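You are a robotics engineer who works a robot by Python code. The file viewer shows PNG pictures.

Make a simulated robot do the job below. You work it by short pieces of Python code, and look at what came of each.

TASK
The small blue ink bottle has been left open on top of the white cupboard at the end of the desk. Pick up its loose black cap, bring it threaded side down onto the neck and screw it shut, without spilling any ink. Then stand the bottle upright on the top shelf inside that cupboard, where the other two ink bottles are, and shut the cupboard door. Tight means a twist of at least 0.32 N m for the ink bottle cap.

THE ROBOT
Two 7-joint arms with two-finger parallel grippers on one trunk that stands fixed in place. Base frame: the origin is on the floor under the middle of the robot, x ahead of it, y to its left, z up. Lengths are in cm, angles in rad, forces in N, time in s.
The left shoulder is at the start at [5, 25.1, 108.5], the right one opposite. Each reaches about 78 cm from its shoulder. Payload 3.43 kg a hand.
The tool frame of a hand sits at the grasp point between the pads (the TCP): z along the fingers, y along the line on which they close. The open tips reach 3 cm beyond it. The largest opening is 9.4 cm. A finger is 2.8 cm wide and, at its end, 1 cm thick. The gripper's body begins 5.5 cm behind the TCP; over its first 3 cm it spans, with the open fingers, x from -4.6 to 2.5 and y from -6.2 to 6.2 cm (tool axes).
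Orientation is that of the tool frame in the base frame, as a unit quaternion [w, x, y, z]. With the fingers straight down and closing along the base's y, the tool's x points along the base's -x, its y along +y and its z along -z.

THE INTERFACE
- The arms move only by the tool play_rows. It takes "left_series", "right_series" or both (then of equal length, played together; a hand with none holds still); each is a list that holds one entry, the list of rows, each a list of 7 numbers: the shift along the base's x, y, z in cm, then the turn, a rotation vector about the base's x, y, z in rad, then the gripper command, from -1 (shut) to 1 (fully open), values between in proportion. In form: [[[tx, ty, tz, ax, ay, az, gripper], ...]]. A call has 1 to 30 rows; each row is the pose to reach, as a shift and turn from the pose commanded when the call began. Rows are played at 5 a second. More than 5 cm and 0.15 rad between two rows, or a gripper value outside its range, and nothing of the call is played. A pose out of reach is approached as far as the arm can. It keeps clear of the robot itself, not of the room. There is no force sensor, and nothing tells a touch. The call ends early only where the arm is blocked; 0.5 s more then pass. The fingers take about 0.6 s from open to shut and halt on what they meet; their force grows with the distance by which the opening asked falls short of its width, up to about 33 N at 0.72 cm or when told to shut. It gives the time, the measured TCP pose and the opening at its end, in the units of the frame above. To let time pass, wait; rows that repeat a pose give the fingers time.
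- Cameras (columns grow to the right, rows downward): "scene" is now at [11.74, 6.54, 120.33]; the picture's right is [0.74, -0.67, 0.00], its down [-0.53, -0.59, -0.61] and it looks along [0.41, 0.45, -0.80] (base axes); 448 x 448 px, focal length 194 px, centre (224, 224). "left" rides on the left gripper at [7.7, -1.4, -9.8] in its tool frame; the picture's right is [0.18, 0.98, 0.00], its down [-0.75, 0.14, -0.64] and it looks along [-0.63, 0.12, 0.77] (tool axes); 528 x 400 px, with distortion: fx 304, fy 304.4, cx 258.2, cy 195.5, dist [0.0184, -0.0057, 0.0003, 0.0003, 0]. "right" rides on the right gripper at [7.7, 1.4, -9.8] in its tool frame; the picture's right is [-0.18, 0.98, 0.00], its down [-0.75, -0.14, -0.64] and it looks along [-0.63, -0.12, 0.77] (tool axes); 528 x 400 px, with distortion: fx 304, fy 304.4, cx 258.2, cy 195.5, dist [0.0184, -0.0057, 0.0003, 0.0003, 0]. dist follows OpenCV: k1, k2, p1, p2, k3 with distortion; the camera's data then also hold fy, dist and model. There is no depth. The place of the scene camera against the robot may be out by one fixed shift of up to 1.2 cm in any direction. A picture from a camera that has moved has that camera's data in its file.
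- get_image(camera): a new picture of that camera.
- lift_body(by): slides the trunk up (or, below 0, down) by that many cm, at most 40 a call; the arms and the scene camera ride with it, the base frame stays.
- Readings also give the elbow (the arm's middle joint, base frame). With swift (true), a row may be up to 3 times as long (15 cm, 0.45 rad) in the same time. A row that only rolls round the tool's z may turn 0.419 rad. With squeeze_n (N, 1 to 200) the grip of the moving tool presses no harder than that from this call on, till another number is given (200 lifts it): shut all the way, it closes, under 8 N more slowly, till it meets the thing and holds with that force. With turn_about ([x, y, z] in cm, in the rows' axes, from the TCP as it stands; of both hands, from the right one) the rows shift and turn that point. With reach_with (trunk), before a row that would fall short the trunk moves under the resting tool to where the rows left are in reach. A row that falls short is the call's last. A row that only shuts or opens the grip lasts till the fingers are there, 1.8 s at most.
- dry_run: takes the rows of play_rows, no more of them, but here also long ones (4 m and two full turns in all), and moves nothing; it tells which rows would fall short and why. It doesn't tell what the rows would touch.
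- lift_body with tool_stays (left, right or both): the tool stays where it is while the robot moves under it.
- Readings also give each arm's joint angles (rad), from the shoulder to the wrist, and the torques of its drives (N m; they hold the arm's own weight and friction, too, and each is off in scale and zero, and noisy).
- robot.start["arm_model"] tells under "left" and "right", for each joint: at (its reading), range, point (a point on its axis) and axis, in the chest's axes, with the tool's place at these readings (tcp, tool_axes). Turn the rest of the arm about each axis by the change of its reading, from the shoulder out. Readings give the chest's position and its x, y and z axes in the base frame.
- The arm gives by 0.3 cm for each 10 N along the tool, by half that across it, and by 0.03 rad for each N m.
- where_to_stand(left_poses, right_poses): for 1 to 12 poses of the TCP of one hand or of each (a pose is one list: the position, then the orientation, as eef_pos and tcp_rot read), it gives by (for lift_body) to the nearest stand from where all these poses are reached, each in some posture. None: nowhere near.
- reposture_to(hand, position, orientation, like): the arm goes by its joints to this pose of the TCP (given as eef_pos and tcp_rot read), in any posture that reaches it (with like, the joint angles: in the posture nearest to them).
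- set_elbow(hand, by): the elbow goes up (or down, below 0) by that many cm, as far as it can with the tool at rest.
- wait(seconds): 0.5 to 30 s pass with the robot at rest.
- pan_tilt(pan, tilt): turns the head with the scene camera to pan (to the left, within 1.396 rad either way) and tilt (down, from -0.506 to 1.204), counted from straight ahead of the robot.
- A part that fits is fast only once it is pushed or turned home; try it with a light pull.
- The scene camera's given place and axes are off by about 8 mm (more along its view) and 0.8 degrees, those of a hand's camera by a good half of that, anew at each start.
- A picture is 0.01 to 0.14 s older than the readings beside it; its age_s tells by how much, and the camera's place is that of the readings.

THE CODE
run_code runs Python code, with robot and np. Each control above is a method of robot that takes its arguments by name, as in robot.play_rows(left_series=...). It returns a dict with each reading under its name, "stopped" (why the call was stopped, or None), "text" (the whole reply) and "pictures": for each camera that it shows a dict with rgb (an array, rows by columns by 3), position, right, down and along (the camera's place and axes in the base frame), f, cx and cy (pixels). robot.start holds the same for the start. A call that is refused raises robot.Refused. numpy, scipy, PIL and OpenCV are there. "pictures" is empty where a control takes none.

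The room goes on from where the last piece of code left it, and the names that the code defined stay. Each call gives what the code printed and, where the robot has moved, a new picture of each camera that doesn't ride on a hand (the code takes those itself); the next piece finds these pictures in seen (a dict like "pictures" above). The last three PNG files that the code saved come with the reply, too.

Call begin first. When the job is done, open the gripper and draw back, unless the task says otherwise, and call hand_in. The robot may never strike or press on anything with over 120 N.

Request:
begin()

```text
The code runs in /workdir/runs/start0.
time: 0.0
left_eef_pos: [31.76, 33.77, 103.92]
left_tcp_rot: [0.0, -0.001, 1.0, -0.001]
left_finger_gap: 9.39
left_joint angles: [-0.182, 2.009, 0.518, 2.143, 2.1, -1.583, 0.733]
left_joint torques: [6.16, 7.54, 4.02, -2.31, 0.0, -0.1, -0.01]
left_elbow: [9.1, 51.77, 121.29]
right_eef_pos: [39.97, 4.51, 101.0]
right_tcp_rot: [0.0, 0.0, 1.0, 0.0]
right_finger_gap: 9.38
right_joint angles: [1.644, -0.024, -1.269, 1.401, -1.546, 1.878, -1.7]
right_joint torques: [18.42, -0.36, 5.44, -2.21, -0.14, -0.04, -0.03]
right_elbow: [34.55, -22.82, 111.23]
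trunk travel left (down, up): [-30.0, 13.2]
chest position: [-0.01, -0.11, 108.46]
chest axes: [[1.0, 0.0, 0.0], [0.0, 1.0, 0.0], [0.0, 0.0, 1.0]]
head pan, tilt: [0.836, 0.92]
at 0 s; pictures: scene
```

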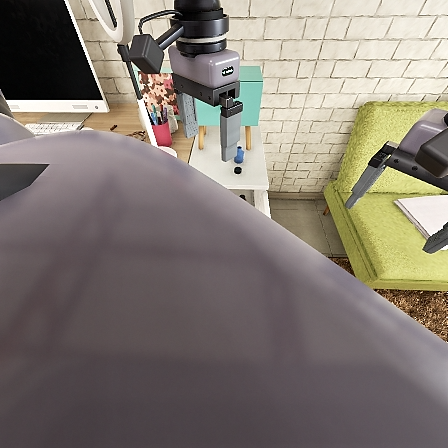

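```python
import json
from PIL import Image
print({k:v for k,v in robot.start.items() if k not in ('pictures','text')})
def save(p,name,scale=2):
    im=Image.fromarray(p['rgb'])
    im=im.resize((int(im.width*scale),int(im.height*scale)),Image.LANCZOS)
    im.save(name)
P={}
for c in ['left','right','scene']:
    r=robot.get_image(camera=c)
    p=r['pictures'][c]
    P[c]=p
    print(c,{k:v for k,v in p.items() if k!='rgb'})
    save(p,c+'.png')
print(r['text'])
```

```text
{'stopped': None, 'time': 0.0, 'left_eef_pos': [31.76, 33.77, 103.92], 'left_tcp_rot': [0.0, -0.001, 1.0, -0.001], 'left_finger_gap': 9.39, 'left_joint angles': [-0.182, 2.009, 0.518, 2.143, 2.1, -1.583, 0.733], 'left_joint torques': [6.16, 7.54, 4.02, -2.31, 0.0, -0.1, -0.01], 'left_elbow': [9.1, 51.77, 121.29], 'right_eef_pos': [39.97, 4.51, 101.0], 'right_tcp_rot': [0.0, 0.0, 1.0, 0.0], 'right_finger_gap': 9.38, 'right_joint angles': [1.644, -0.024, -1.269, 1.401, -1.546, 1.878, -1.7], 'right_joint torques': [18.42, -0.36, 5.44, -2.21, -0.14, -0.04, -0.03], 'right_elbow': [34.55, -22.82, 111.23], 'trunk travel left (down, up)': [-30.0, 13.2], 'chest position': [-0.01, -0.11, 108.46], 'chest axes': [[1.0, 0.0, 0.0], [0.0, 1.0, 0.0], [0.0, 0.0, 1.0]], 'head pan, tilt': [0.836, 0.92], 'arm_model': {'left': {'at': [-0.18221, 2.00835, 0.51889, 2.14396, 2.09893, -1.58336, 0.73321], 'range': [[-1.15192, 2.96706], [-0.40143, 2.56563], [-2.56563, 2.56563], [0.03491, 2.51327], [-2.86234, 2.86234], [-2.00713, 2.00713], [-3.00197, 3.00197]], 'point': [[5.0, 18.67, 0.0], [5.0, 25.11, 0.0], [5.69, 33.2, 3.72], [9.16, 51.65, 12.97], [17.16, 46.79, 14.1], [31.73, 33.71, 14.35], [31.74, 33.71, 8.85]], 'axis': [[0.0, -1.0, 0.0], [0.9834, 0.0, -0.1812], [-0.0768, -0.9058, -0.4167], [0.3451, 0.3679, -0.8634], [-0.7443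, 0.6678, -0.013], [-0.6678, -0.7443, -0.0005], [-0.0006, -0.0001, 1.0]], 'slides': [False, False, False, False, False, False, False], 'tcp': [31.75, 33.72, -4.65], 'tool_axes': [[-1.0, -0.0019, -0.0006], [-0.0019, 1.0, 0.0001], [0.0006, 0.0001, -1.0]]}, 'right': {'at': [1.64462, -0.02461, -1.26903, 1.4022, -1.54654, 1.87832, -1.69995], 'range': [[-1.15192, 2.96706], [-0.40143, 2.56563], [-2.56563, 2.56563], [0.03491, 2.51327], [-2.86234, 2.86234], [-2.00713, 2.00713], [-3.00197, 3.00197]], 'point': [[5.0, -18.67, 0.0], [5.0, -25.11, 0.0], [13.9, -24.89, 0.66], [34.58, -22.47, 2.78], [37.69, -14.03, 5.62], [40.09, 4.48, 11.55], [40.09, 4.48, 6.05]], 'axis': [[0.0, -1.0, 0.0], [0.0737, 0.0, -0.9973], [0.997, 0.0246, 0.0737], [-0.063, -0.2971, 0.9527], [0.1225, 0.9451, 0.3029], [-0.9917, 0.1286, 0.0], [0.0, 0.0002, -1.0]], 'slides': [False, False, False, False, False, False, False], 'tcp': [40.09, 4.48, -7.45], 'tool_axes': [[-1.0, -0.0002, 0.0], [-0.0002, 1.0, 0.0002], [0.0, 0.0002, -1.0]]}}}
left {'position': array([ 24.13,  32.33, 113.54]), 'right': array([-1.857e-01,  9.827e-01, -1.000e-04]), 'down': array([0.752 , 0.1422, 0.6436]), 'along': array([ 0.6324,  0.1194, -0.7654]), 'f': 304.0, 'cx': 258.2, 'cy': 195.5, 'fy': 304.4, 'dist': array([ 0.0184, -0.0057,  0.0003,  0.0003,  0.    ]), 'model': 'radial', 'age_s': 0.031}
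right {'position': array([ 32.43,   6.  , 110.6 ]), 'right': array([0.1854, 0.9826, 0.0013]), 'down': array([ 0.7532, -0.1428,  0.642 ]), 'along': array([ 0.6311, -0.118 , -0.7667]), 'f': 304.0, 'cx': 258.2, 'cy': 195.5, 'fy': 304.4, 'dist': array([ 0.0184, -0.0057,  0.0003,  0.0003,  0.    ]), 'model': 'radial', 'age_s': 0.027}
scene {'position': array([ 11.74,   6.54, 120.33]), 'right': array([ 0.742 , -0.6704,  0.    ]), 'down': array([-0.533 , -0.5899, -0.6066]), 'along': array([ 0.4066,  0.4501, -0.795 ]), 'f': 194.3, 'cx': 224.0, 'cy': 224.0, 'age_s': 0.046}
taken
at 0 s; pictures: left.png, right.png, scene.png
```

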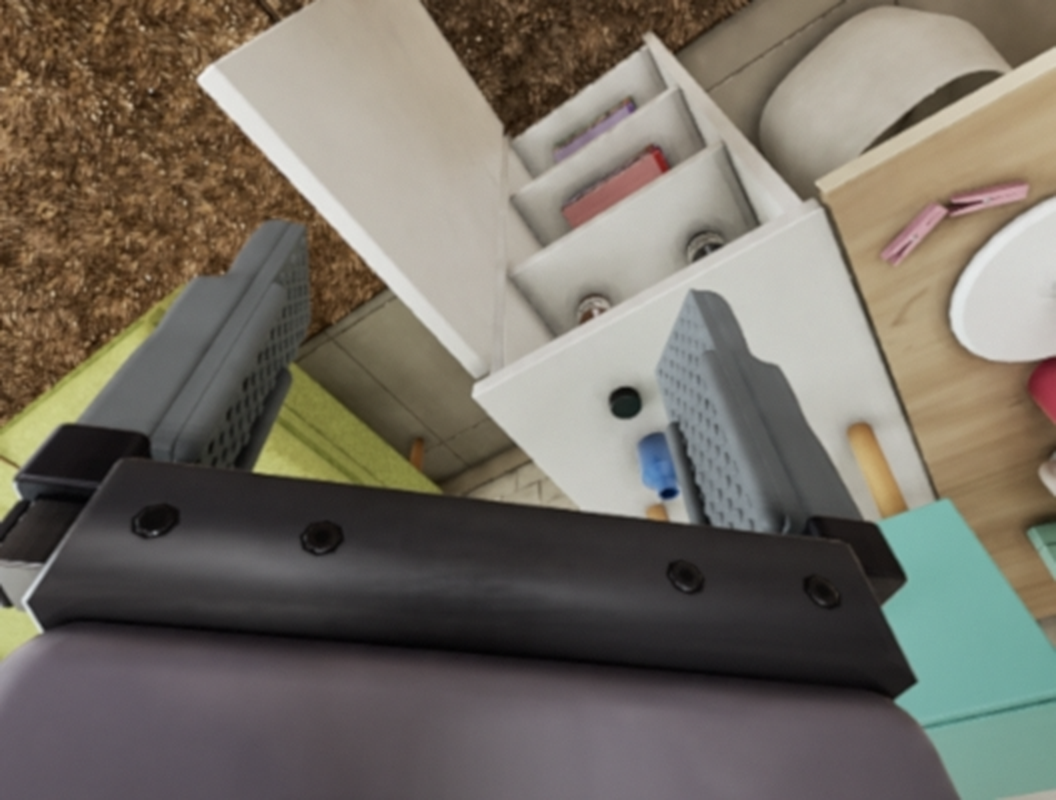

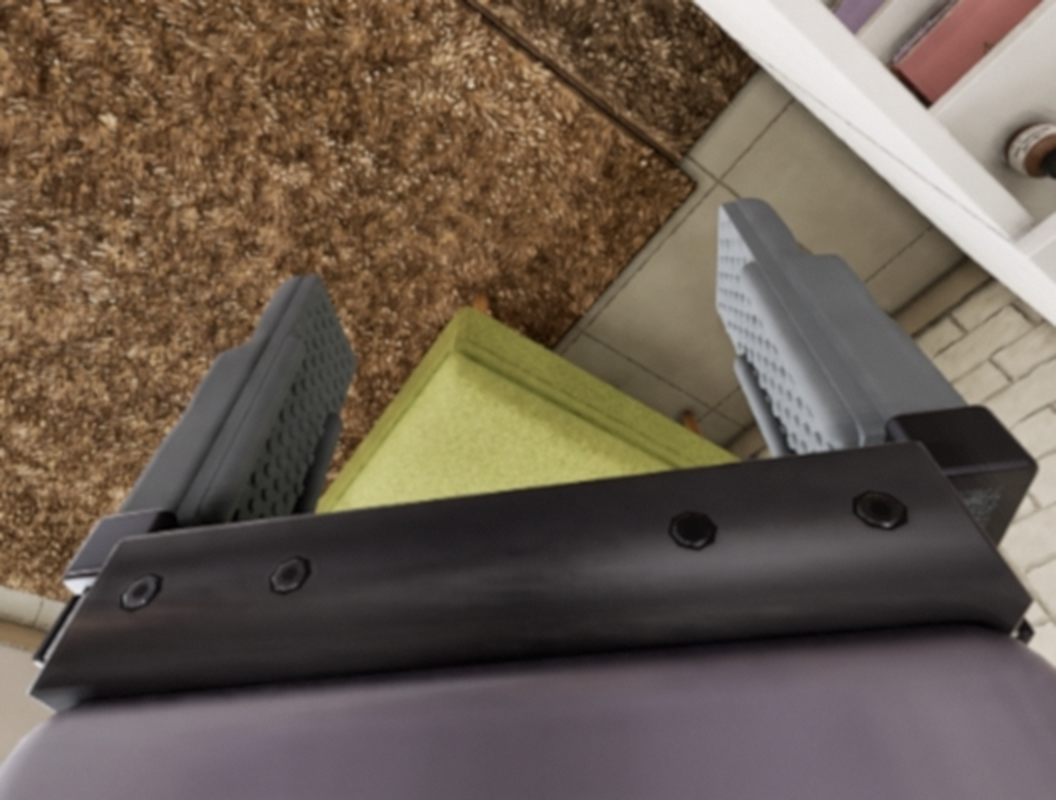

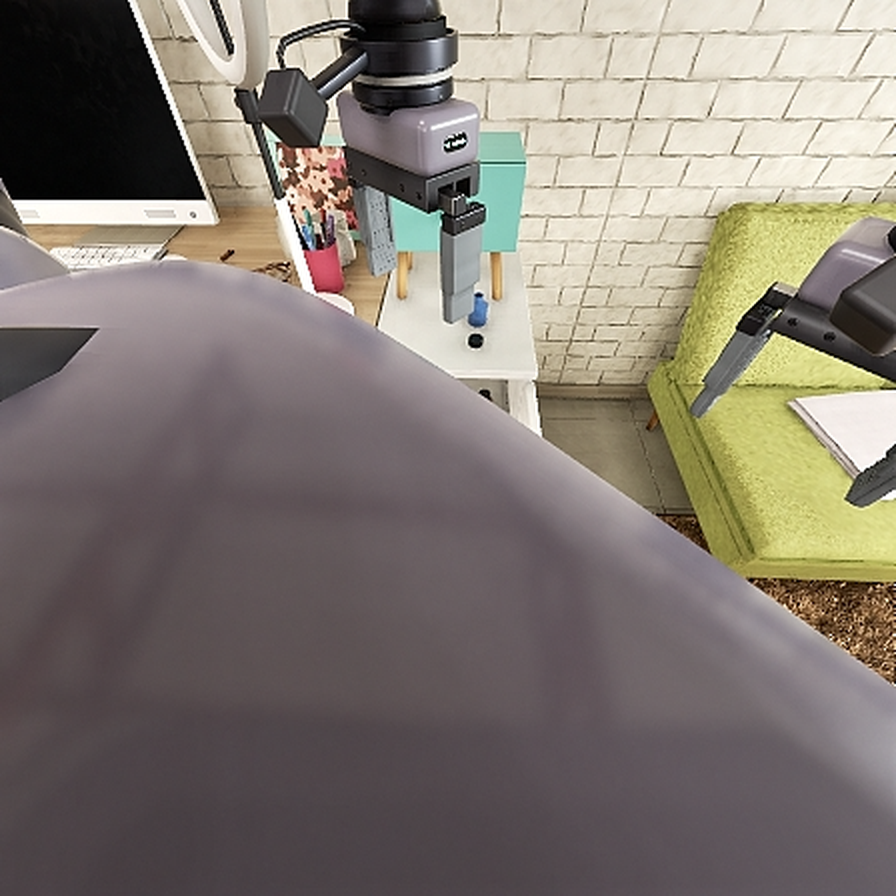

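```python
import cv2, pickle
from scipy.spatial.transform import Rotation as R
def ray(p,u,v):
    if 'dist' in p:
        K=np.array([[p['f'],0,p['cx']],[0,p['fy'],p['cy']],[0,0,1]])
        x,y=cv2.undistortPoints(np.array([[[u,v]]],float),K,np.array(p['dist']))[0,0]
    else:
        x=(u-p['cx'])/p['f'];y=(v-p['cy'])/p['f']
    d=np.array(p['along'])+x*np.array(p['right'])+y*np.array(p['down'])
    return np.array(p['position'],float),d/np.linalg.norm(d)
def proj(p,X):
    X=np.atleast_2d(np.array(X,float))-np.array(p['position'])
    c=np.stack([X@p['right'],X@p['down'],X@p['along']],1)
    x=c[:,0]/c[:,2];y=c[:,1]/c[:,2]
    if 'dist' in p:
        k1,k2,p1,p2,k3=p['dist'];r2=x*x+y*y
        s=1+k1*r2+k2*r2*r2+k3*r2**3
        x,y=x*s+2*p1*x*y+p2*(r2+2*x*x),y*s+p1*(r2+2*y*y)+2*p2*x*y
    return np.stack([p['cx']+p['f']*x,p['cy']+p.get('fy',p['f'])*y],1)
def tri(*obs):
    A=np.zeros((3,3));b=np.zeros(3);rs=[]
    for p,u,v in obs:
        o,d=ray(p,u,v);M=np.eye(3)-np.outer(d,d);A+=M;b+=M@o;rs.append((o,M))
    X=np.linalg.solve(A,b)
    return X.round(2),[round(float(np.linalg.norm(M@(X-o))),2) for o,M in rs]
def onz(p,u,v,z):
    o,d=ray(p,u,v);return (o+d*(z-o[2])/d[2]).round(2)
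def crop(p,name,box,scale=6):
    im=Image.fromarray(p['rgb']).crop(box)
    im=im.resize((im.width*scale,im.height*scale),Image.BICUBIC);im.save(name)
L,S,Rr=P['left'],P['scene'],P['right']
print('cap',tri((L,312.5,201),(S,237.5,170.5)))
print('bottle top',tri((L,334,246),(S,240,147.5)))
print('corner',tri((L,236.5,192),(S,269,187)))
crop(S,'a.png',(180,110,290,230),8)
crop(L,'b.png',(220,90,440,280),5)
```

```text
cap (array([55.68, 47.64, 74.73]), [0.01, 0.01])
bottle top (array([61.  , 52.31, 79.63]), [0.21, 0.21])
corner (array([58.08, 34.69, 73.24]), [0.58, 0.58])
at 0 s; pictures: a.png, b.png
```

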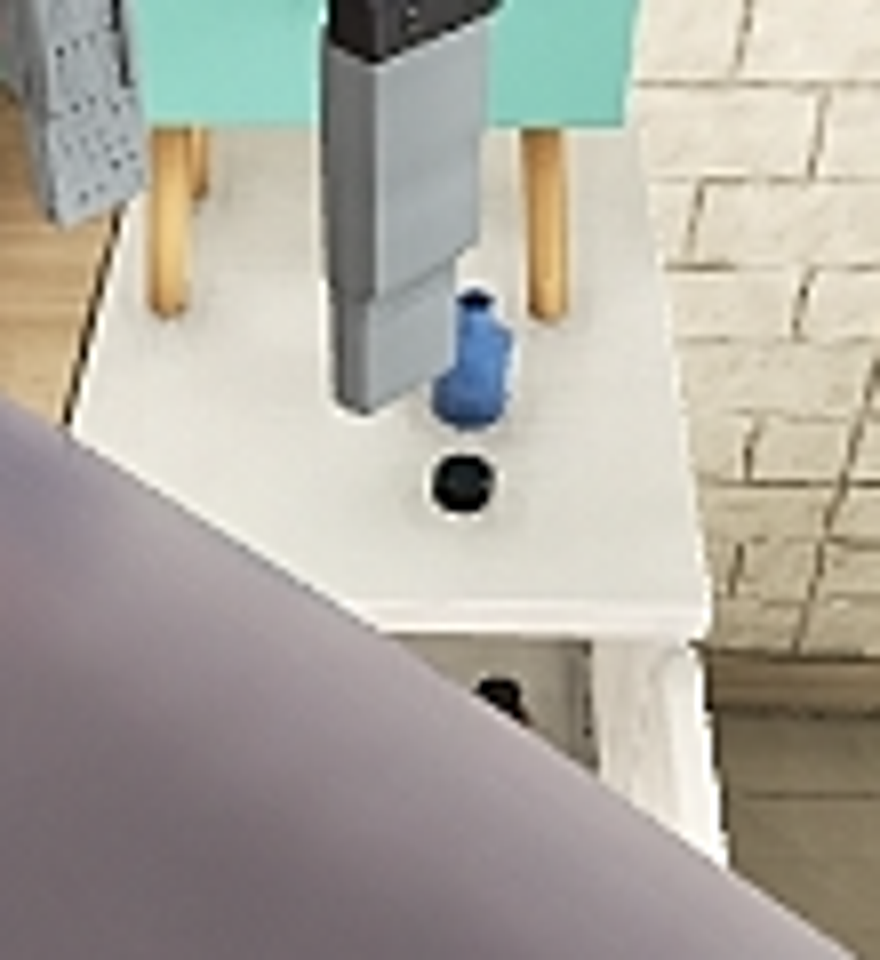

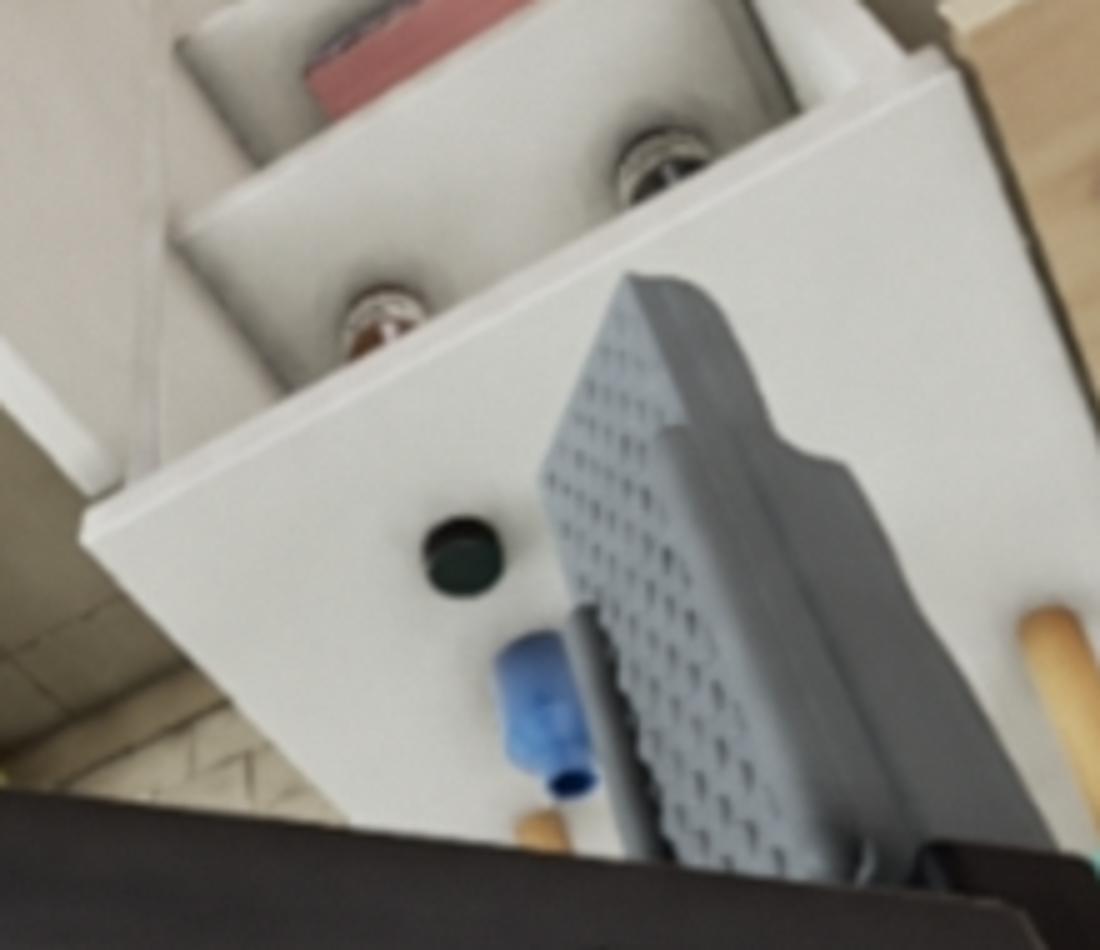

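```python
for n,(u,v) in dict(cR=(236.5,197),cL=(411,105),doorend=(99,39),doorhinge=(238,188),legL=(430,214),legR=(328,256)).items():
    print(n,onz(L,u,v,73.5))
for n,(u,v) in dict(cR=(268.5,185),legL=(201,149),legR=(248.5,150),edgeL=(189,163),edgeR=(259.5,126)).items():
    print('S',n,onz(S,u,v,73.5))
ims=[]
PS={}
for pan,tilt in [(0.836,0.45),(1.3,0.5),(0.2,0.7),(0.75,0.75)]:
    r=robot.pan_tilt(pan=pan,tilt=tilt)
    p=robot.get_image(camera='scene')['pictures']['scene'];PS[(pan,tilt)]=p
    ims.append(p['rgb'])
Image.fromarray(np.vstack([np.hstack(ims[:2]),np.hstack(ims[2:])])).resize((1344,1344),Image.LANCZOS).save('a.png')
```

```text
cR [58.24 34.95 73.5 ]
cL [37.42 56.14 73.5 ]
doorend [36.76 15.34 73.5 ]
doorhinge [56.22 34.92 73.5 ]
legL [55.73 69.81 73.5 ]
legR [70.53 55.73 73.5 ]
S cR [59.29 35.4  73.5 ]
S legL [55.54 69.76 73.5 ]
S legR [70.13 55.55 73.5 ]
S edgeL [45.84 65.11 73.5 ]
S edgeR [89.4 66.4 73.5]
at 6 s; pictures: scene, a.png
```

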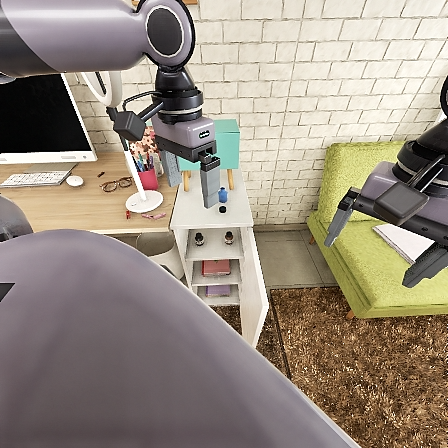

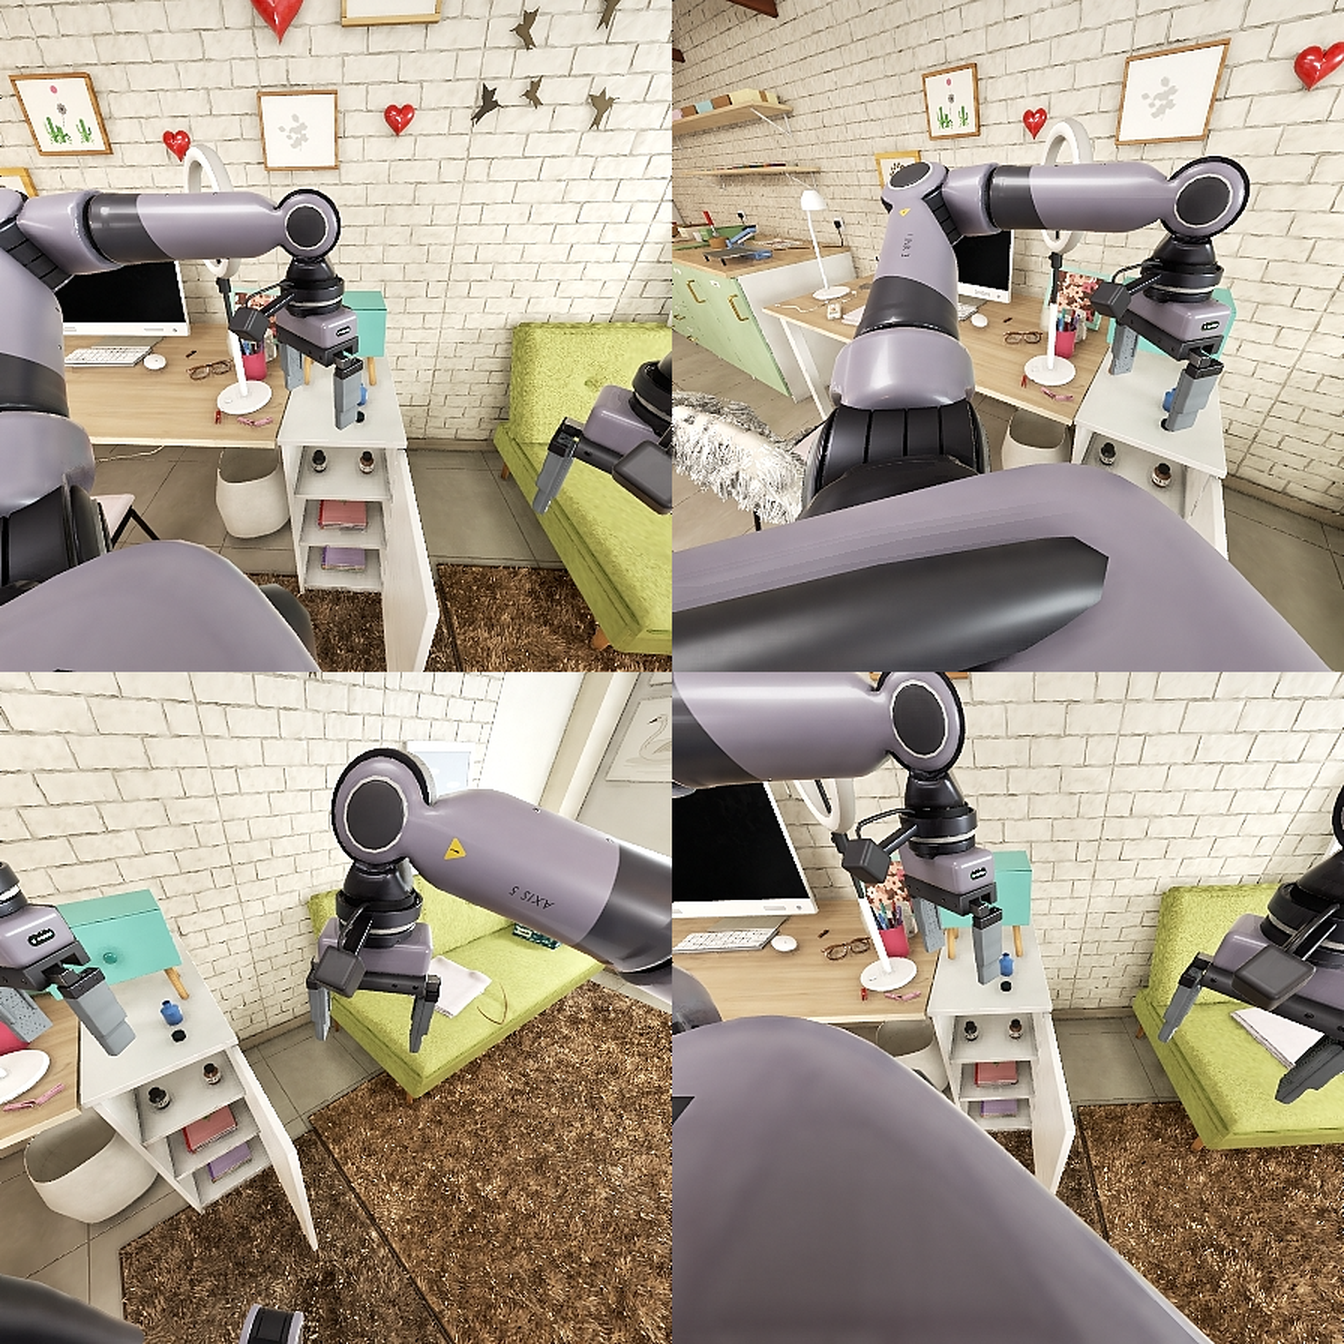

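```python
def q2R(q): return R.from_quat([q[1],q[2],q[3],q[0]])
def R2q(r):
    x,y,z,w=r.as_quat();return [float(w),float(x),float(y),float(z)]
def frame(z,y=None,x=None):
    z=np.array(z,float);z/=np.linalg.norm(z)
    if y is not None:
        y=np.array(y,float);y-=z*(y@z);y/=np.linalg.norm(y);x=np.cross(y,z)
    else:
        x=np.array(x,float);x-=z*(x@z);x/=np.linalg.norm(x);y=np.cross(z,x)
    return R.from_matrix(np.stack([x,y,z],1))
ST={'r':robot.start}
CMD={}
GR={'left':1.0,'right':1.0}
def upd(r):
    ST['r']=r;return r
def meas(h):
    r=ST['r'];return np.array(r[h+'_eef_pos'],float),q2R(r[h+'_tcp_rot'])
def sync(h=None):
    for k in ([h] if h else ['left','right']): CMD[k]=meas(k)
upd(robot.get_image(camera='scene'));sync()
def g_of(gap): return float(np.clip(gap/9.4*2-1,-1,1))
def mkrows(h,pos=None,rot=None,grip=None,step=2.0,astep=0.1,n=None):
    p0,r0=CMD[h]
    p1=p0 if pos is None else np.array(pos,float)
    r1=r0 if rot is None else rot
    rv=(r1*r0.inv()).as_rotvec()
    if n is None: n=int(max(1,np.ceil(np.linalg.norm(p1-p0)/step),np.ceil(np.linalg.norm(rv)/astep)))
    g=GR[h] if grip is None else grip
    return [(p0+(p1-p0)*i/n,R.from_rotvec(rv*i/n)*r0,g) for i in range(1,n+1)]
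def rel(h,poses):
    p0,r0=CMD[h]
    return [[*map(float,p-p0),*map(float,(r*r0.inv()).as_rotvec()),float(g)] for p,r,g in poses]
def status(hs=('left','right')):
    r=ST['r']
    for h in hs:
        print(h,'pos',r[h+'_eef_pos'],'q',r[h+'_tcp_rot'],'gap',r[h+'_finger_gap'],'\n   j',r[h+'_joint angles'],'elb',r[h+'_elbow'],'\n   tq',r[h+'_joint torques'])
    print('chest',r['chest position'],'t',r['time'])
def play(h,poses,**kw):
    for i in range(0,len(poses),30):
        ch=poses[i:i+30]
        r=upd(robot.play_rows(**{h+'_series':[rel(h,ch)]},**kw))
        GR[h]=ch[-1][2]
        CMD[h]=(ch[-1][0],ch[-1][1])
        pm,rm=meas(h)
        e=np.linalg.norm(pm-ch[-1][0]);ea=(rm*ch[-1][1].inv()).magnitude()
        if r['stopped'] or e>1.0 or ea>0.08:
            print('!! stopped',r['stopped'],'err',round(e,2),round(ea,3));print(r['text']);sync(h);return False
    return True
def move(h,pos=None,rot=None,grip=None,step=2.0,astep=0.1,n=None,**kw):
    return play(h,mkrows(h,pos,rot,grip,step,astep,n),**kw)
def dry(h,pos=None,rot=None,n=6):
    r=robot.dry_run(**{h+'_series':[rel(h,mkrows(h,pos,rot,None,n=n))]})
    print(r['text'])
def pic(c,name=None,scale=2):
    r=upd(robot.get_image(camera=c));p=r['pictures'][c]
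    if name: save(p,name,scale)
    return p
S1=PS[(0.836,0.45)];S2=PS[(0.2,0.7)];S3=PS[(0.75,0.75)]
print('lampbase',onz(S1,163,265,76),onz(L,528,135,76))
o,d=ray(S1,149,190)
for nm,(u,v) in dict(poletop=(149,190),ringtop=(136,96)).items():
    o,d=ray(S1,u,v);print(nm,[(o+d*t).round(0) for t in (65,75,85)])
print('teal top corner',tri((S2,99,145),(S1,256,195)))
print('teal in L',tri((L,474,250),(S1,201,236)))
print(robot.where_to_stand(left_poses=[[55.7,47.6,76,0,0,1,0]])['text'])
print(robot.where_to_stand(left_poses=[[61,52.3,81,0,0,1,0]])['text'])
```

```text
Traceback (most recent call last):
  File "code4", line 21, in <module>
    upd(robot.get_image(camera='scene'));sync()
                                         ~~~~^^
  File "code4", line 20, in sync
    for k in ([h] if h else ['left','right']): CMD[k]=meas(k)
                                                      ~~~~^^^
  File "code4", line 18, in meas
    r=ST['r'];return np.array(r[h+'_eef_pos'],float),q2R(r[h+'_tcp_rot'])
                              ~^^^^^^^^^^^^^^
KeyError: 'left_eef_pos'
at 6 s; pictures: none, as the robot has not moved
```

```python
upd(robot.pan_tilt(pan=0.6,tilt=0.65));sync()
def g_of(gap): return float(np.clip(gap/9.4*2-1,-1,1))
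def mkrows(h,pos=None,rot=None,grip=None,step=2.0,astep=0.1,n=None):
    p0,r0=CMD[h]
    p1=p0 if pos is None else np.array(pos,float)
    r1=r0 if rot is None else rot
    rv=(r1*r0.inv()).as_rotvec()
    if n is None: n=int(max(1,np.ceil(np.linalg.norm(p1-p0)/step),np.ceil(np.linalg.norm(rv)/astep)))
    g=GR[h] if grip is None else grip
    return [(p0+(p1-p0)*i/n,R.from_rotvec(rv*i/n)*r0,g) for i in range(1,n+1)]
def rel(h,poses):
    p0,r0=CMD[h]
    return [[*map(float,p-p0),*map(float,(r*r0.inv()).as_rotvec()),float(g)] for p,r,g in poses]
def status(hs=('left','right')):
    r=ST['r']
    for h in hs:
        print(h,'pos',r[h+'_eef_pos'],'q',r[h+'_tcp_rot'],'gap',r[h+'_finger_gap'],'\n   j',r[h+'_joint angles'],'elb',r[h+'_elbow'],'\n   tq',r[h+'_joint torques'])
    print('chest',r['chest position'],'t',r['time'])
def play(h,poses,**kw):
    for i in range(0,len(poses),30):
        ch=poses[i:i+30]
        r=upd(robot.play_rows(**{h+'_series':[rel(h,ch)]},**kw))
        GR[h]=ch[-1][2]
        CMD[h]=(ch[-1][0],ch[-1][1])
        pm,rm=meas(h)
        e=np.linalg.norm(pm-ch[-1][0]);ea=(rm*ch[-1][1].inv()).magnitude()
        if r['stopped'] or e>1.0 or ea>0.08:
            print('!! stopped',r['stopped'],'err',round(e,2),round(ea,3));print(r['text']);sync(h);return False
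    return True
def move(h,pos=None,rot=None,grip=None,step=2.0,astep=0.1,n=None,**kw):
    return play(h,mkrows(h,pos,rot,grip,step,astep,n),**kw)
def dry(h,pos=None,rot=None,n=6):
    r=robot.dry_run(**{h+'_series':[rel(h,mkrows(h,pos,rot,None,n=n))]})
    print(r['text'])
def pic(c,name=None,scale=2):
    r=robot.get_image(camera=c);p=r['pictures'][c]
    if name: save(p,name,scale)
    return p
S1=PS[(0.836,0.45)];S2=PS[(0.2,0.7)];S3=PS[(0.75,0.75)]
print('lampbase',onz(S1,163,265,76),onz(L,528,135,76))
for nm,(u,v) in dict(poletop=(149,190),ringtop=(136,96)).items():
    o,d=ray(S1,u,v);print(nm,[(o+d*t).round(0) for t in (65,75,85)])
print('teal top corner',tri((S2,99,145),(S1,256,195)))
print('teal in L',tri((L,474,250),(S1,201,236)))
print(robot.where_to_stand(left_poses=[[55.7,47.6,76,0,0,1,0]])['text'])
print(robot.where_to_stand(left_poses=[[61,52.3,81,0,0,1,0]])['text'])
status()
S4=pic('scene','a.png',3)
```

```text
lampbase [37.73 72.16 76.  ] [37.66 72.45 76.  ]
poletop [array([ 35.,  67., 109.]), array([ 39.,  76., 106.]), array([ 42.,  85., 104.])]
ringtop [array([ 37.,  68., 133.]), array([ 40.,  78., 134.]), array([ 44.,  87., 136.])]
teal top corner (array([ 68.11,  51.66, 103.18]), [0.6, 0.6])
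teal in L (array([63.84, 83.41, 74.18]), [0.98, 0.98])
by: -10.0
by: None
left pos [31.76, 33.76, 103.92] q [0.0, -0.001, 1.0, -0.001] gap 9.39 
   j [-0.182, 2.009, 0.518, 2.143, 2.1, -1.583, 0.733] elb [9.1, 51.77, 121.29] 
   tq [6.27, 7.49, 4.11, -2.39, 0.02, -0.08, 0.0]
right pos [39.97, 4.51, 101.0] q [0.0, 0.0, 1.0, 0.0] gap 9.38 
   j [1.644, -0.024, -1.269, 1.401, -1.546, 1.878, -1.7] elb [34.55, -22.82, 111.23] 
   tq [18.55, -0.36, 5.56, -2.01, -0.15, -0.04, -0.04]
chest [-0.01, -0.11, 108.46] t 6.8
at 7 s; pictures: scene, a.png
```

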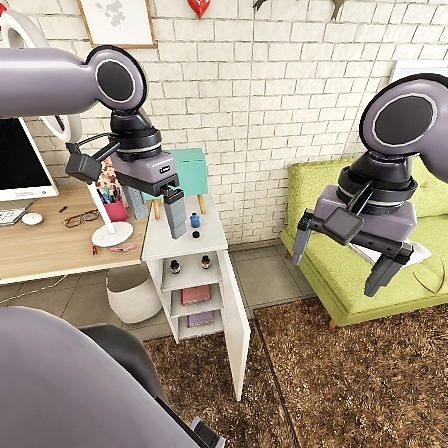

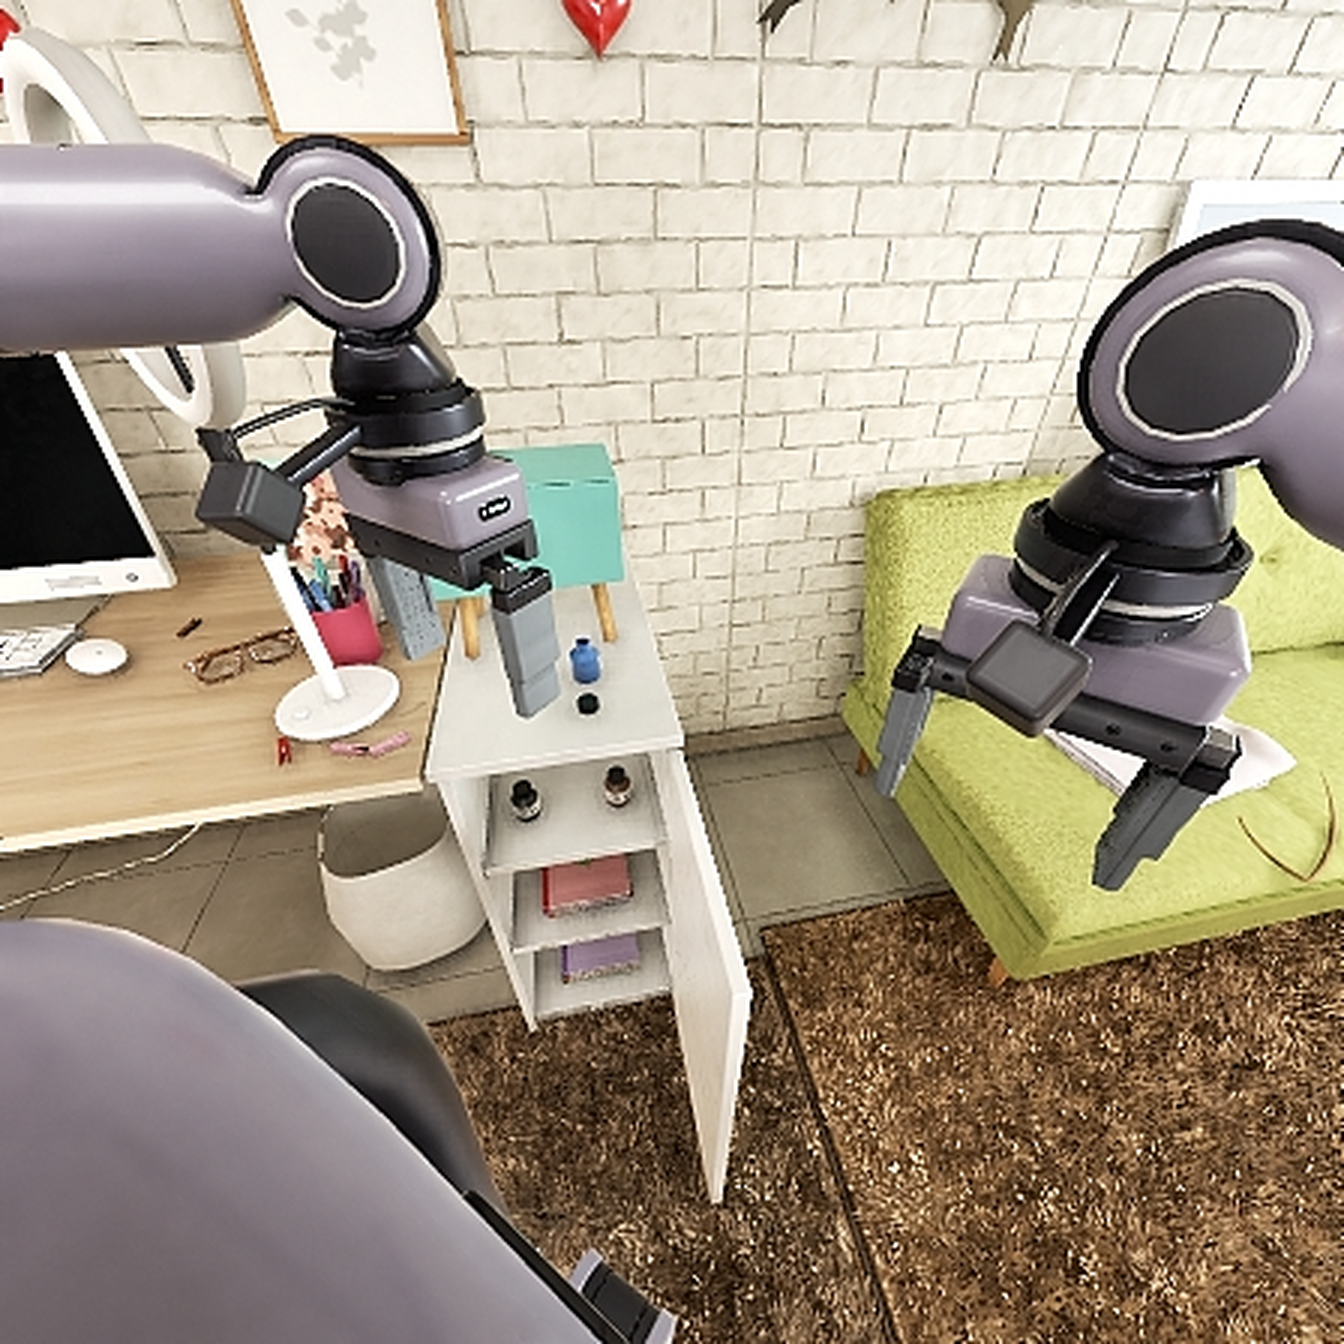

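```python
a=np.radians(44.5)
W=np.array([np.cos(a),np.sin(a),0]);U=np.array([np.sin(a),-np.cos(a),0]);Z=np.array([0,0,1.])
upd(robot.lift_body(by=-8));sync()
Rd=frame(-Z,x=-W)
dry('left',[47,40,90],Rd)
move('left',[47,40,90],Rd)
status()
L1=pic('left','a.png')
```

```text
every row is in reach
left pos [47.16, 40.0, 90.09] q [-0.003, -0.379, 0.926, 0.001] gap 9.39 
   j [-0.698, 2.323, 0.496, 1.494, 2.171, -1.312, 1.056] elb [20.07, 46.08, 115.27] 
   tq [11.21, 6.15, 4.27, -2.79, 0.09, -0.16, 0.0]
right pos [40.0, 4.43, 93.01] q [0.0, 0.0, 1.0, 0.0] gap 9.38 
   j [1.648, -0.024, -1.271, 1.403, -1.545, 1.876, -1.7] elb [34.6, -22.56, 103.25] 
   tq [18.37, -0.15, 5.56, -2.28, -0.14, -0.01, -0.02]
chest [0.07, -0.07, 100.45] t 10.6
at 11 s; pictures: scene, a.png
```

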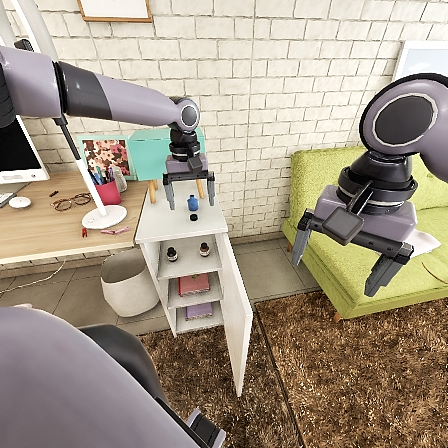

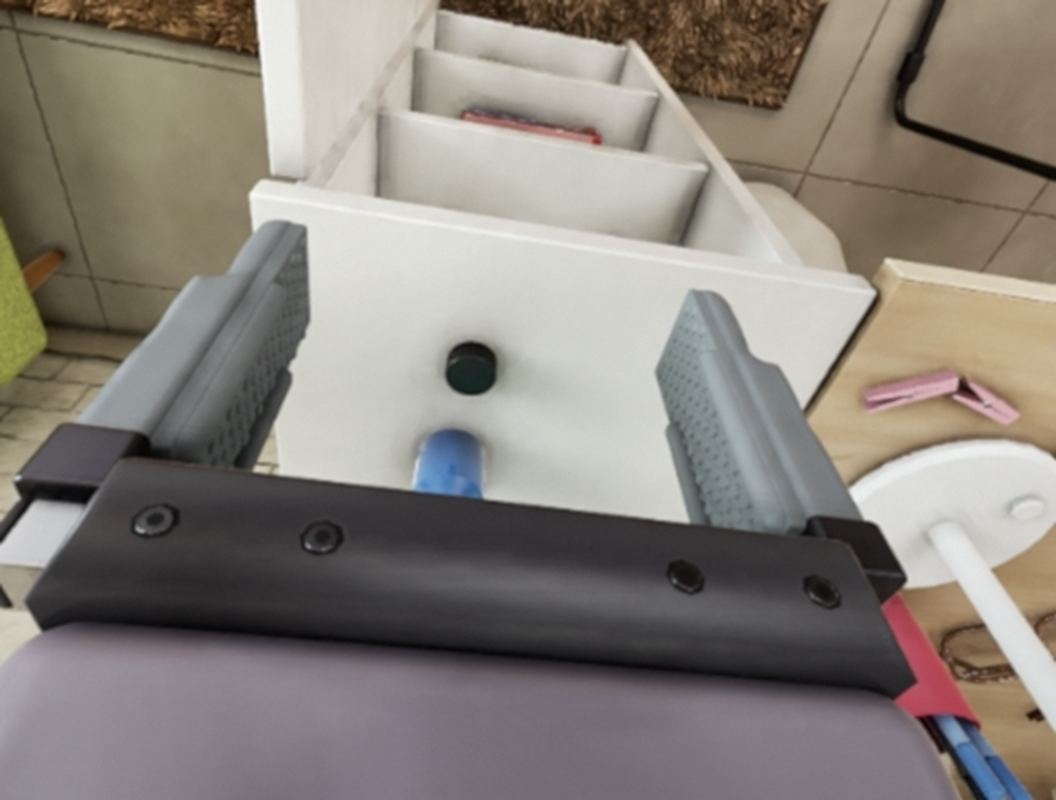

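```python
S5=seen['scene']
print(tri((L1,235.5,186),(L,312.5,202)))
dry('left',[51,44,83],Rd)
move('left',[51,44,83],Rd)
status(['left'])
L2=pic('left','a.png')
u,v=proj(L2,[55.7,47.6,74.7])[0];u=int(u);v=int(v)
im=L2['rgb'][v-40:v+60,u-50:u+50].astype(float)
Image.fromarray((255*(im/255)**0.5).astype(np.uint8)).resize((1000,1000),Image.BICUBIC).save('b.png');print(u,v)
```

```text
(array([55.34, 47.57, 75.75]), [0.3, 0.3])
every row is in reach
left pos [50.93, 44.19, 83.0] q [-0.002, -0.378, 0.926, 0.0] gap 9.39 
   j [-0.97, 2.346, 0.525, 1.25, 2.185, -1.206, 0.89] elb [23.96, 45.6, 111.14] 
   tq [12.79, 5.16, 3.63, -2.85, -0.08, 0.01, -0.04]
chest [0.06, -0.08, 100.45] t 12.0
234 177
at 12 s; pictures: scene, a.png, b.png
```

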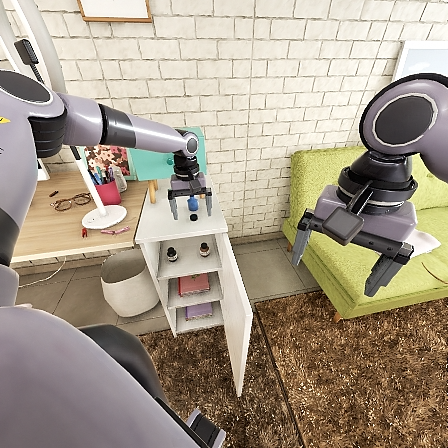

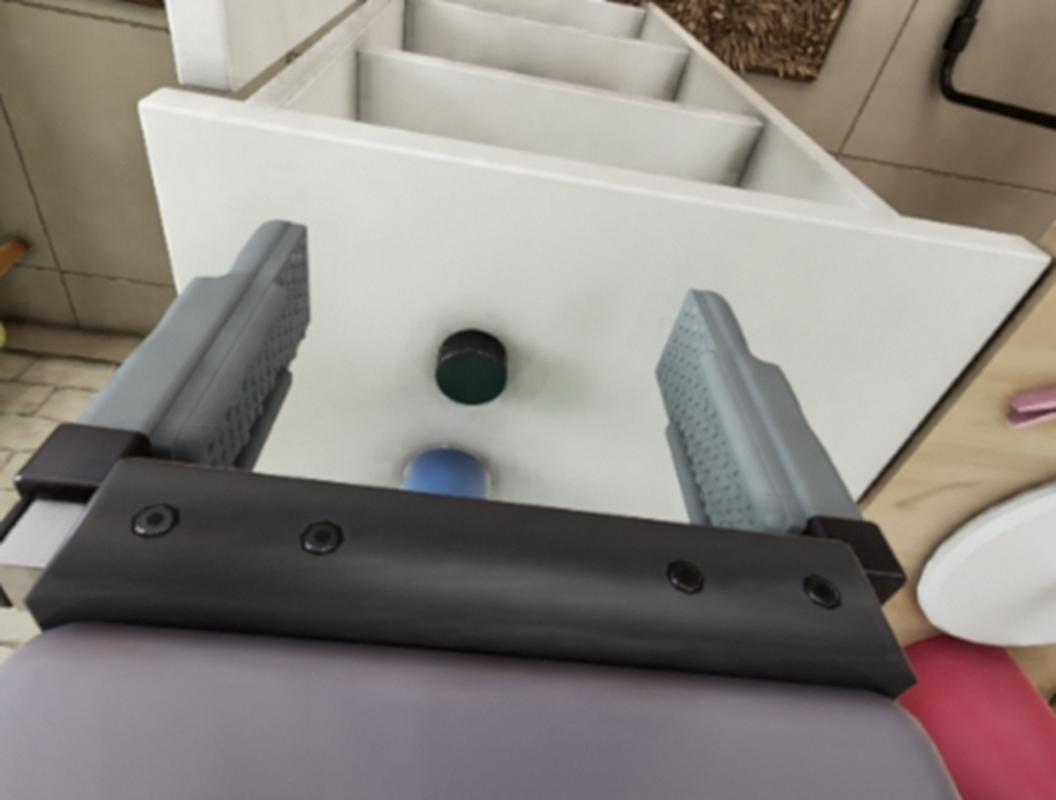

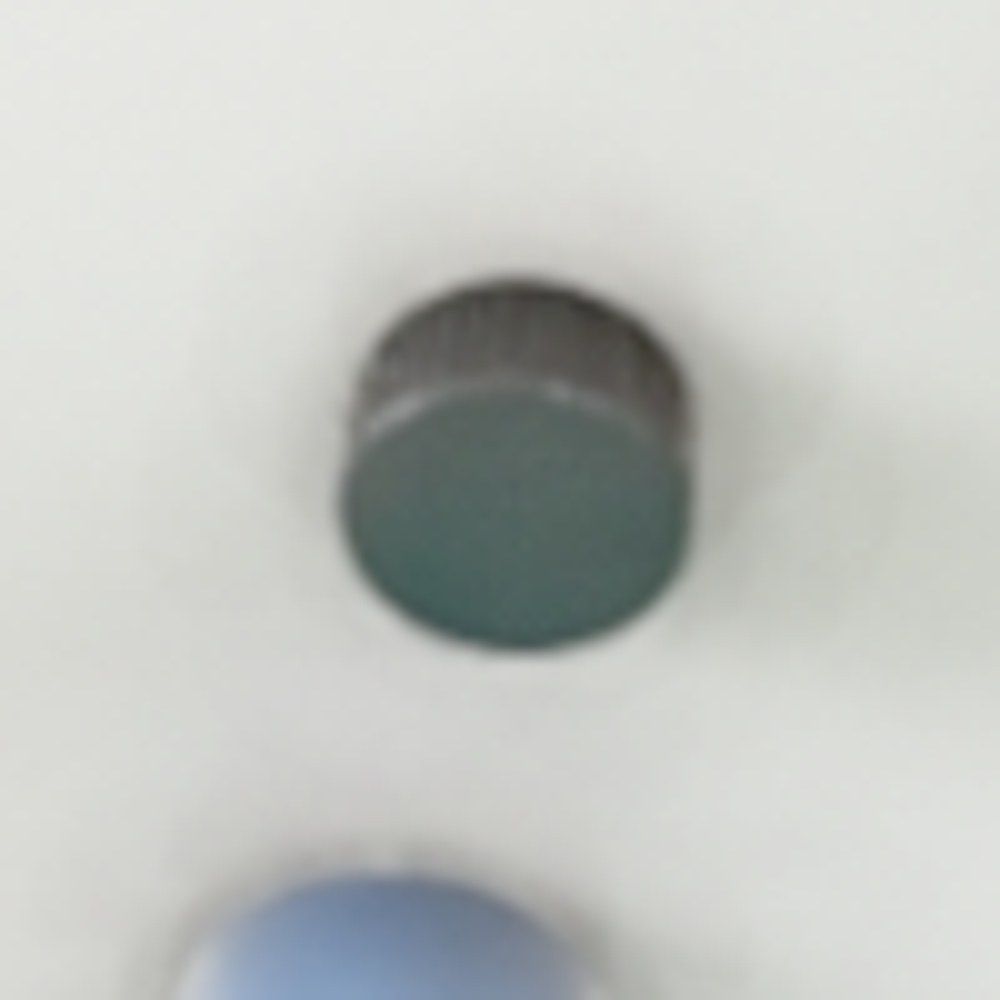

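```python
def Rp(pitch,yaw=44.5,camtop=False):
    a=np.radians(yaw);p=np.radians(pitch)
    w=np.array([np.cos(a),np.sin(a),0])
    z=w*np.cos(p)-Z*np.sin(p)
    x=-w*np.sin(p)-Z*np.cos(p)
    return frame(z,x=-x if camtop else x)
VIEWS=[]
def vpic(h,name=None):
    p=pic(h,name);p['tcp']=meas(h);return p
L['tcp']=(np.array([31.76,33.77,103.92]),q2R([0.0, -0.001, 1.0, -0.001]))
L1['tcp']=(np.array([47.16, 40.0, 90.09]),q2R([-0.003, -0.379, 0.926, 0.001]))
L2['tcp']=meas('left')
move('left',[51,44,84],Rp(58))
status(['left'])
L3=vpic('left','a.png')
move('left',[47,50,84],Rp(62,15))
status(['left'])
L4=vpic('left','b.png')
```

```text
left pos [50.99, 43.97, 83.92] q [0.254, -0.364, 0.89, 0.101] gap 9.39 
   j [-0.744, 2.337, 0.347, 1.751, 1.419, -0.908, 1.62] elb [20.87, 46.07, 114.84] 
   tq [10.95, 5.32, 4.0, -2.63, -0.34, -0.01, -0.05]
chest [-0.05, 0.09, 100.45] t 13.6
left pos [47.05, 49.95, 83.83] q [0.239, -0.128, 0.962, 0.031] gap 9.39 
   j [-0.431, 1.939, 0.166, 1.766, 1.539, -0.826, 0.688] elb [11.35, 52.91, 109.7] 
   tq [8.15, 10.26, 5.66, -1.67, -0.2, 0.21, 0.03]
chest [-0.04, 0.09, 100.45] t 15.2
at 15 s; pictures: scene, a.png, b.png
```

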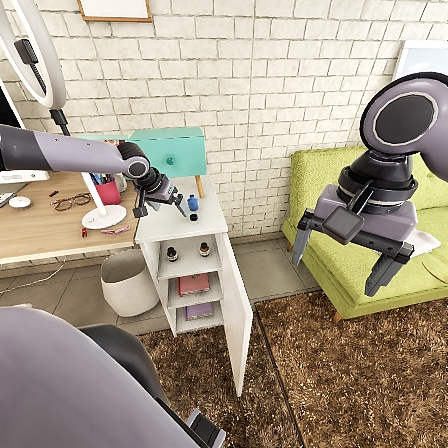

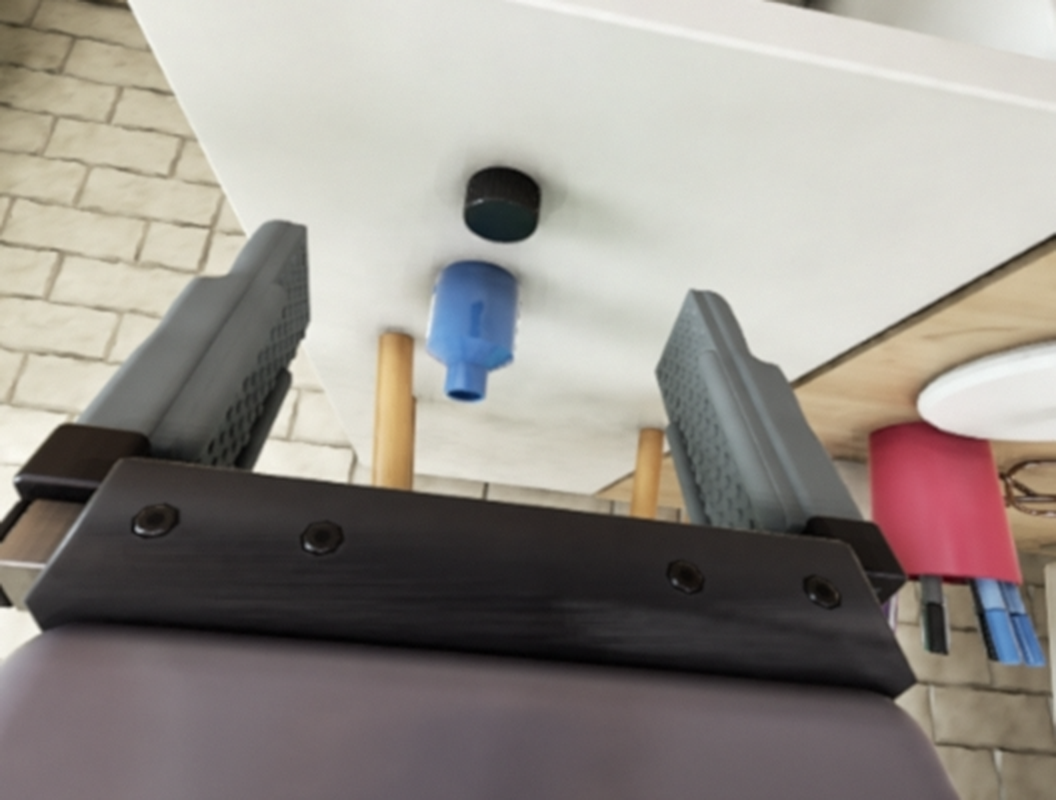

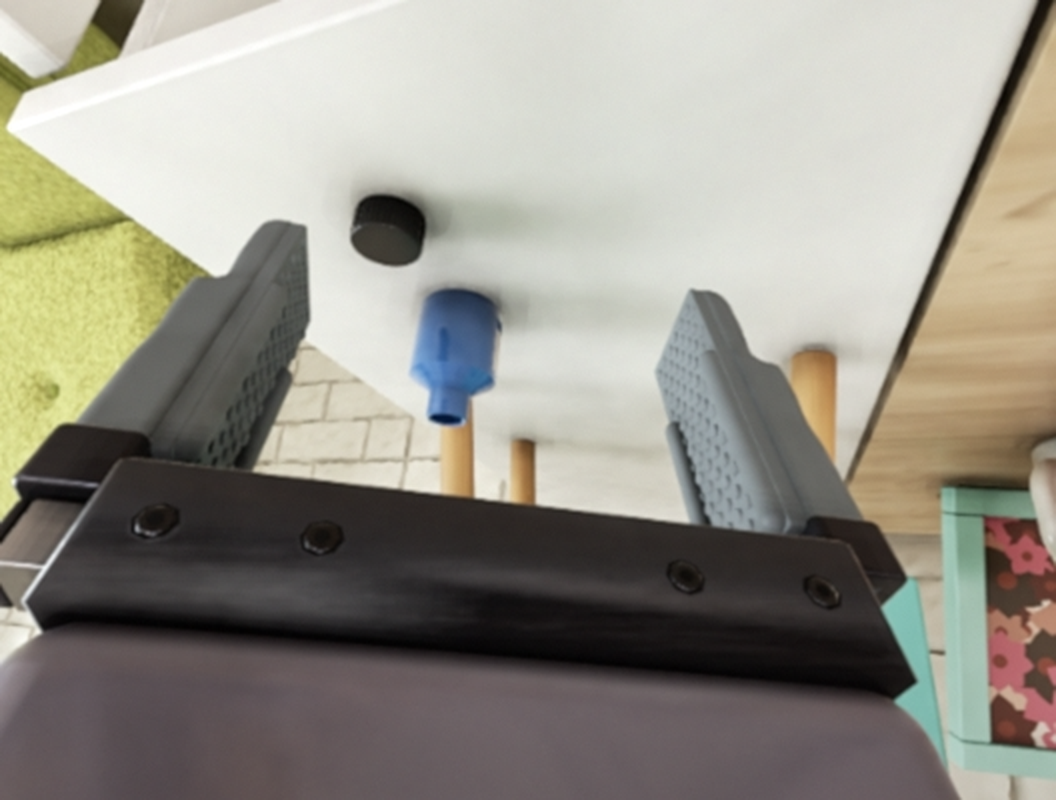

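```python
move('left',[53.5,46,87],Rp(90,44.5))
L5=vpic('left')
status(['left'])
move('left',[53.5,46,87],Rp(90,-35))
L6=vpic('left')
status(['left'])
move('left',[53.5,46,87],Rp(90,-110))
L7=vpic('left')
status(['left'])
Image.fromarray(np.vstack([np.hstack([L5['rgb'],L6['rgb']]),np.hstack([L7['rgb'],L7['rgb']*0])])).save('a.png')
```

```text
left pos [53.5, 46.04, 86.79] q [-0.001, -0.377, 0.926, -0.001] gap 9.39 
   j [-0.993, 2.421, 0.538, 1.019, 2.279, -1.33, 0.754] elb [25.26, 44.07, 111.44] 
   tq [14.04, 4.3, 2.99, -2.91, -0.08, 0.0, 0.03]
chest [-0.04, 0.09, 100.45] t 17.2
left pos [53.49, 46.07, 86.98] q [0.0, 0.301, 0.953, 0.0] gap 9.39 
   j [-1.056, 2.36, 0.726, 1.016, 2.124, -1.396, -0.583] elb [24.96, 45.17, 109.94] 
   tq [14.03, 3.95, 3.74, -2.21, -0.06, -0.13, 0.0]
chest [-0.04, 0.09, 100.45] t 20.4
left pos [53.63, 45.96, 86.78] q [-0.001, 0.819, 0.574, 0.0] gap 9.39 
   j [-1.114, 2.325, 0.862, 1.014, 2.026, -1.442, -1.861] elb [24.82, 45.81, 108.62] 
   tq [13.81, 3.51, 3.88, -1.79, -0.09, -0.11, -0.04]
chest [-0.04, 0.09, 100.45] t 23.6
at 24 s; pictures: scene, a.png
```

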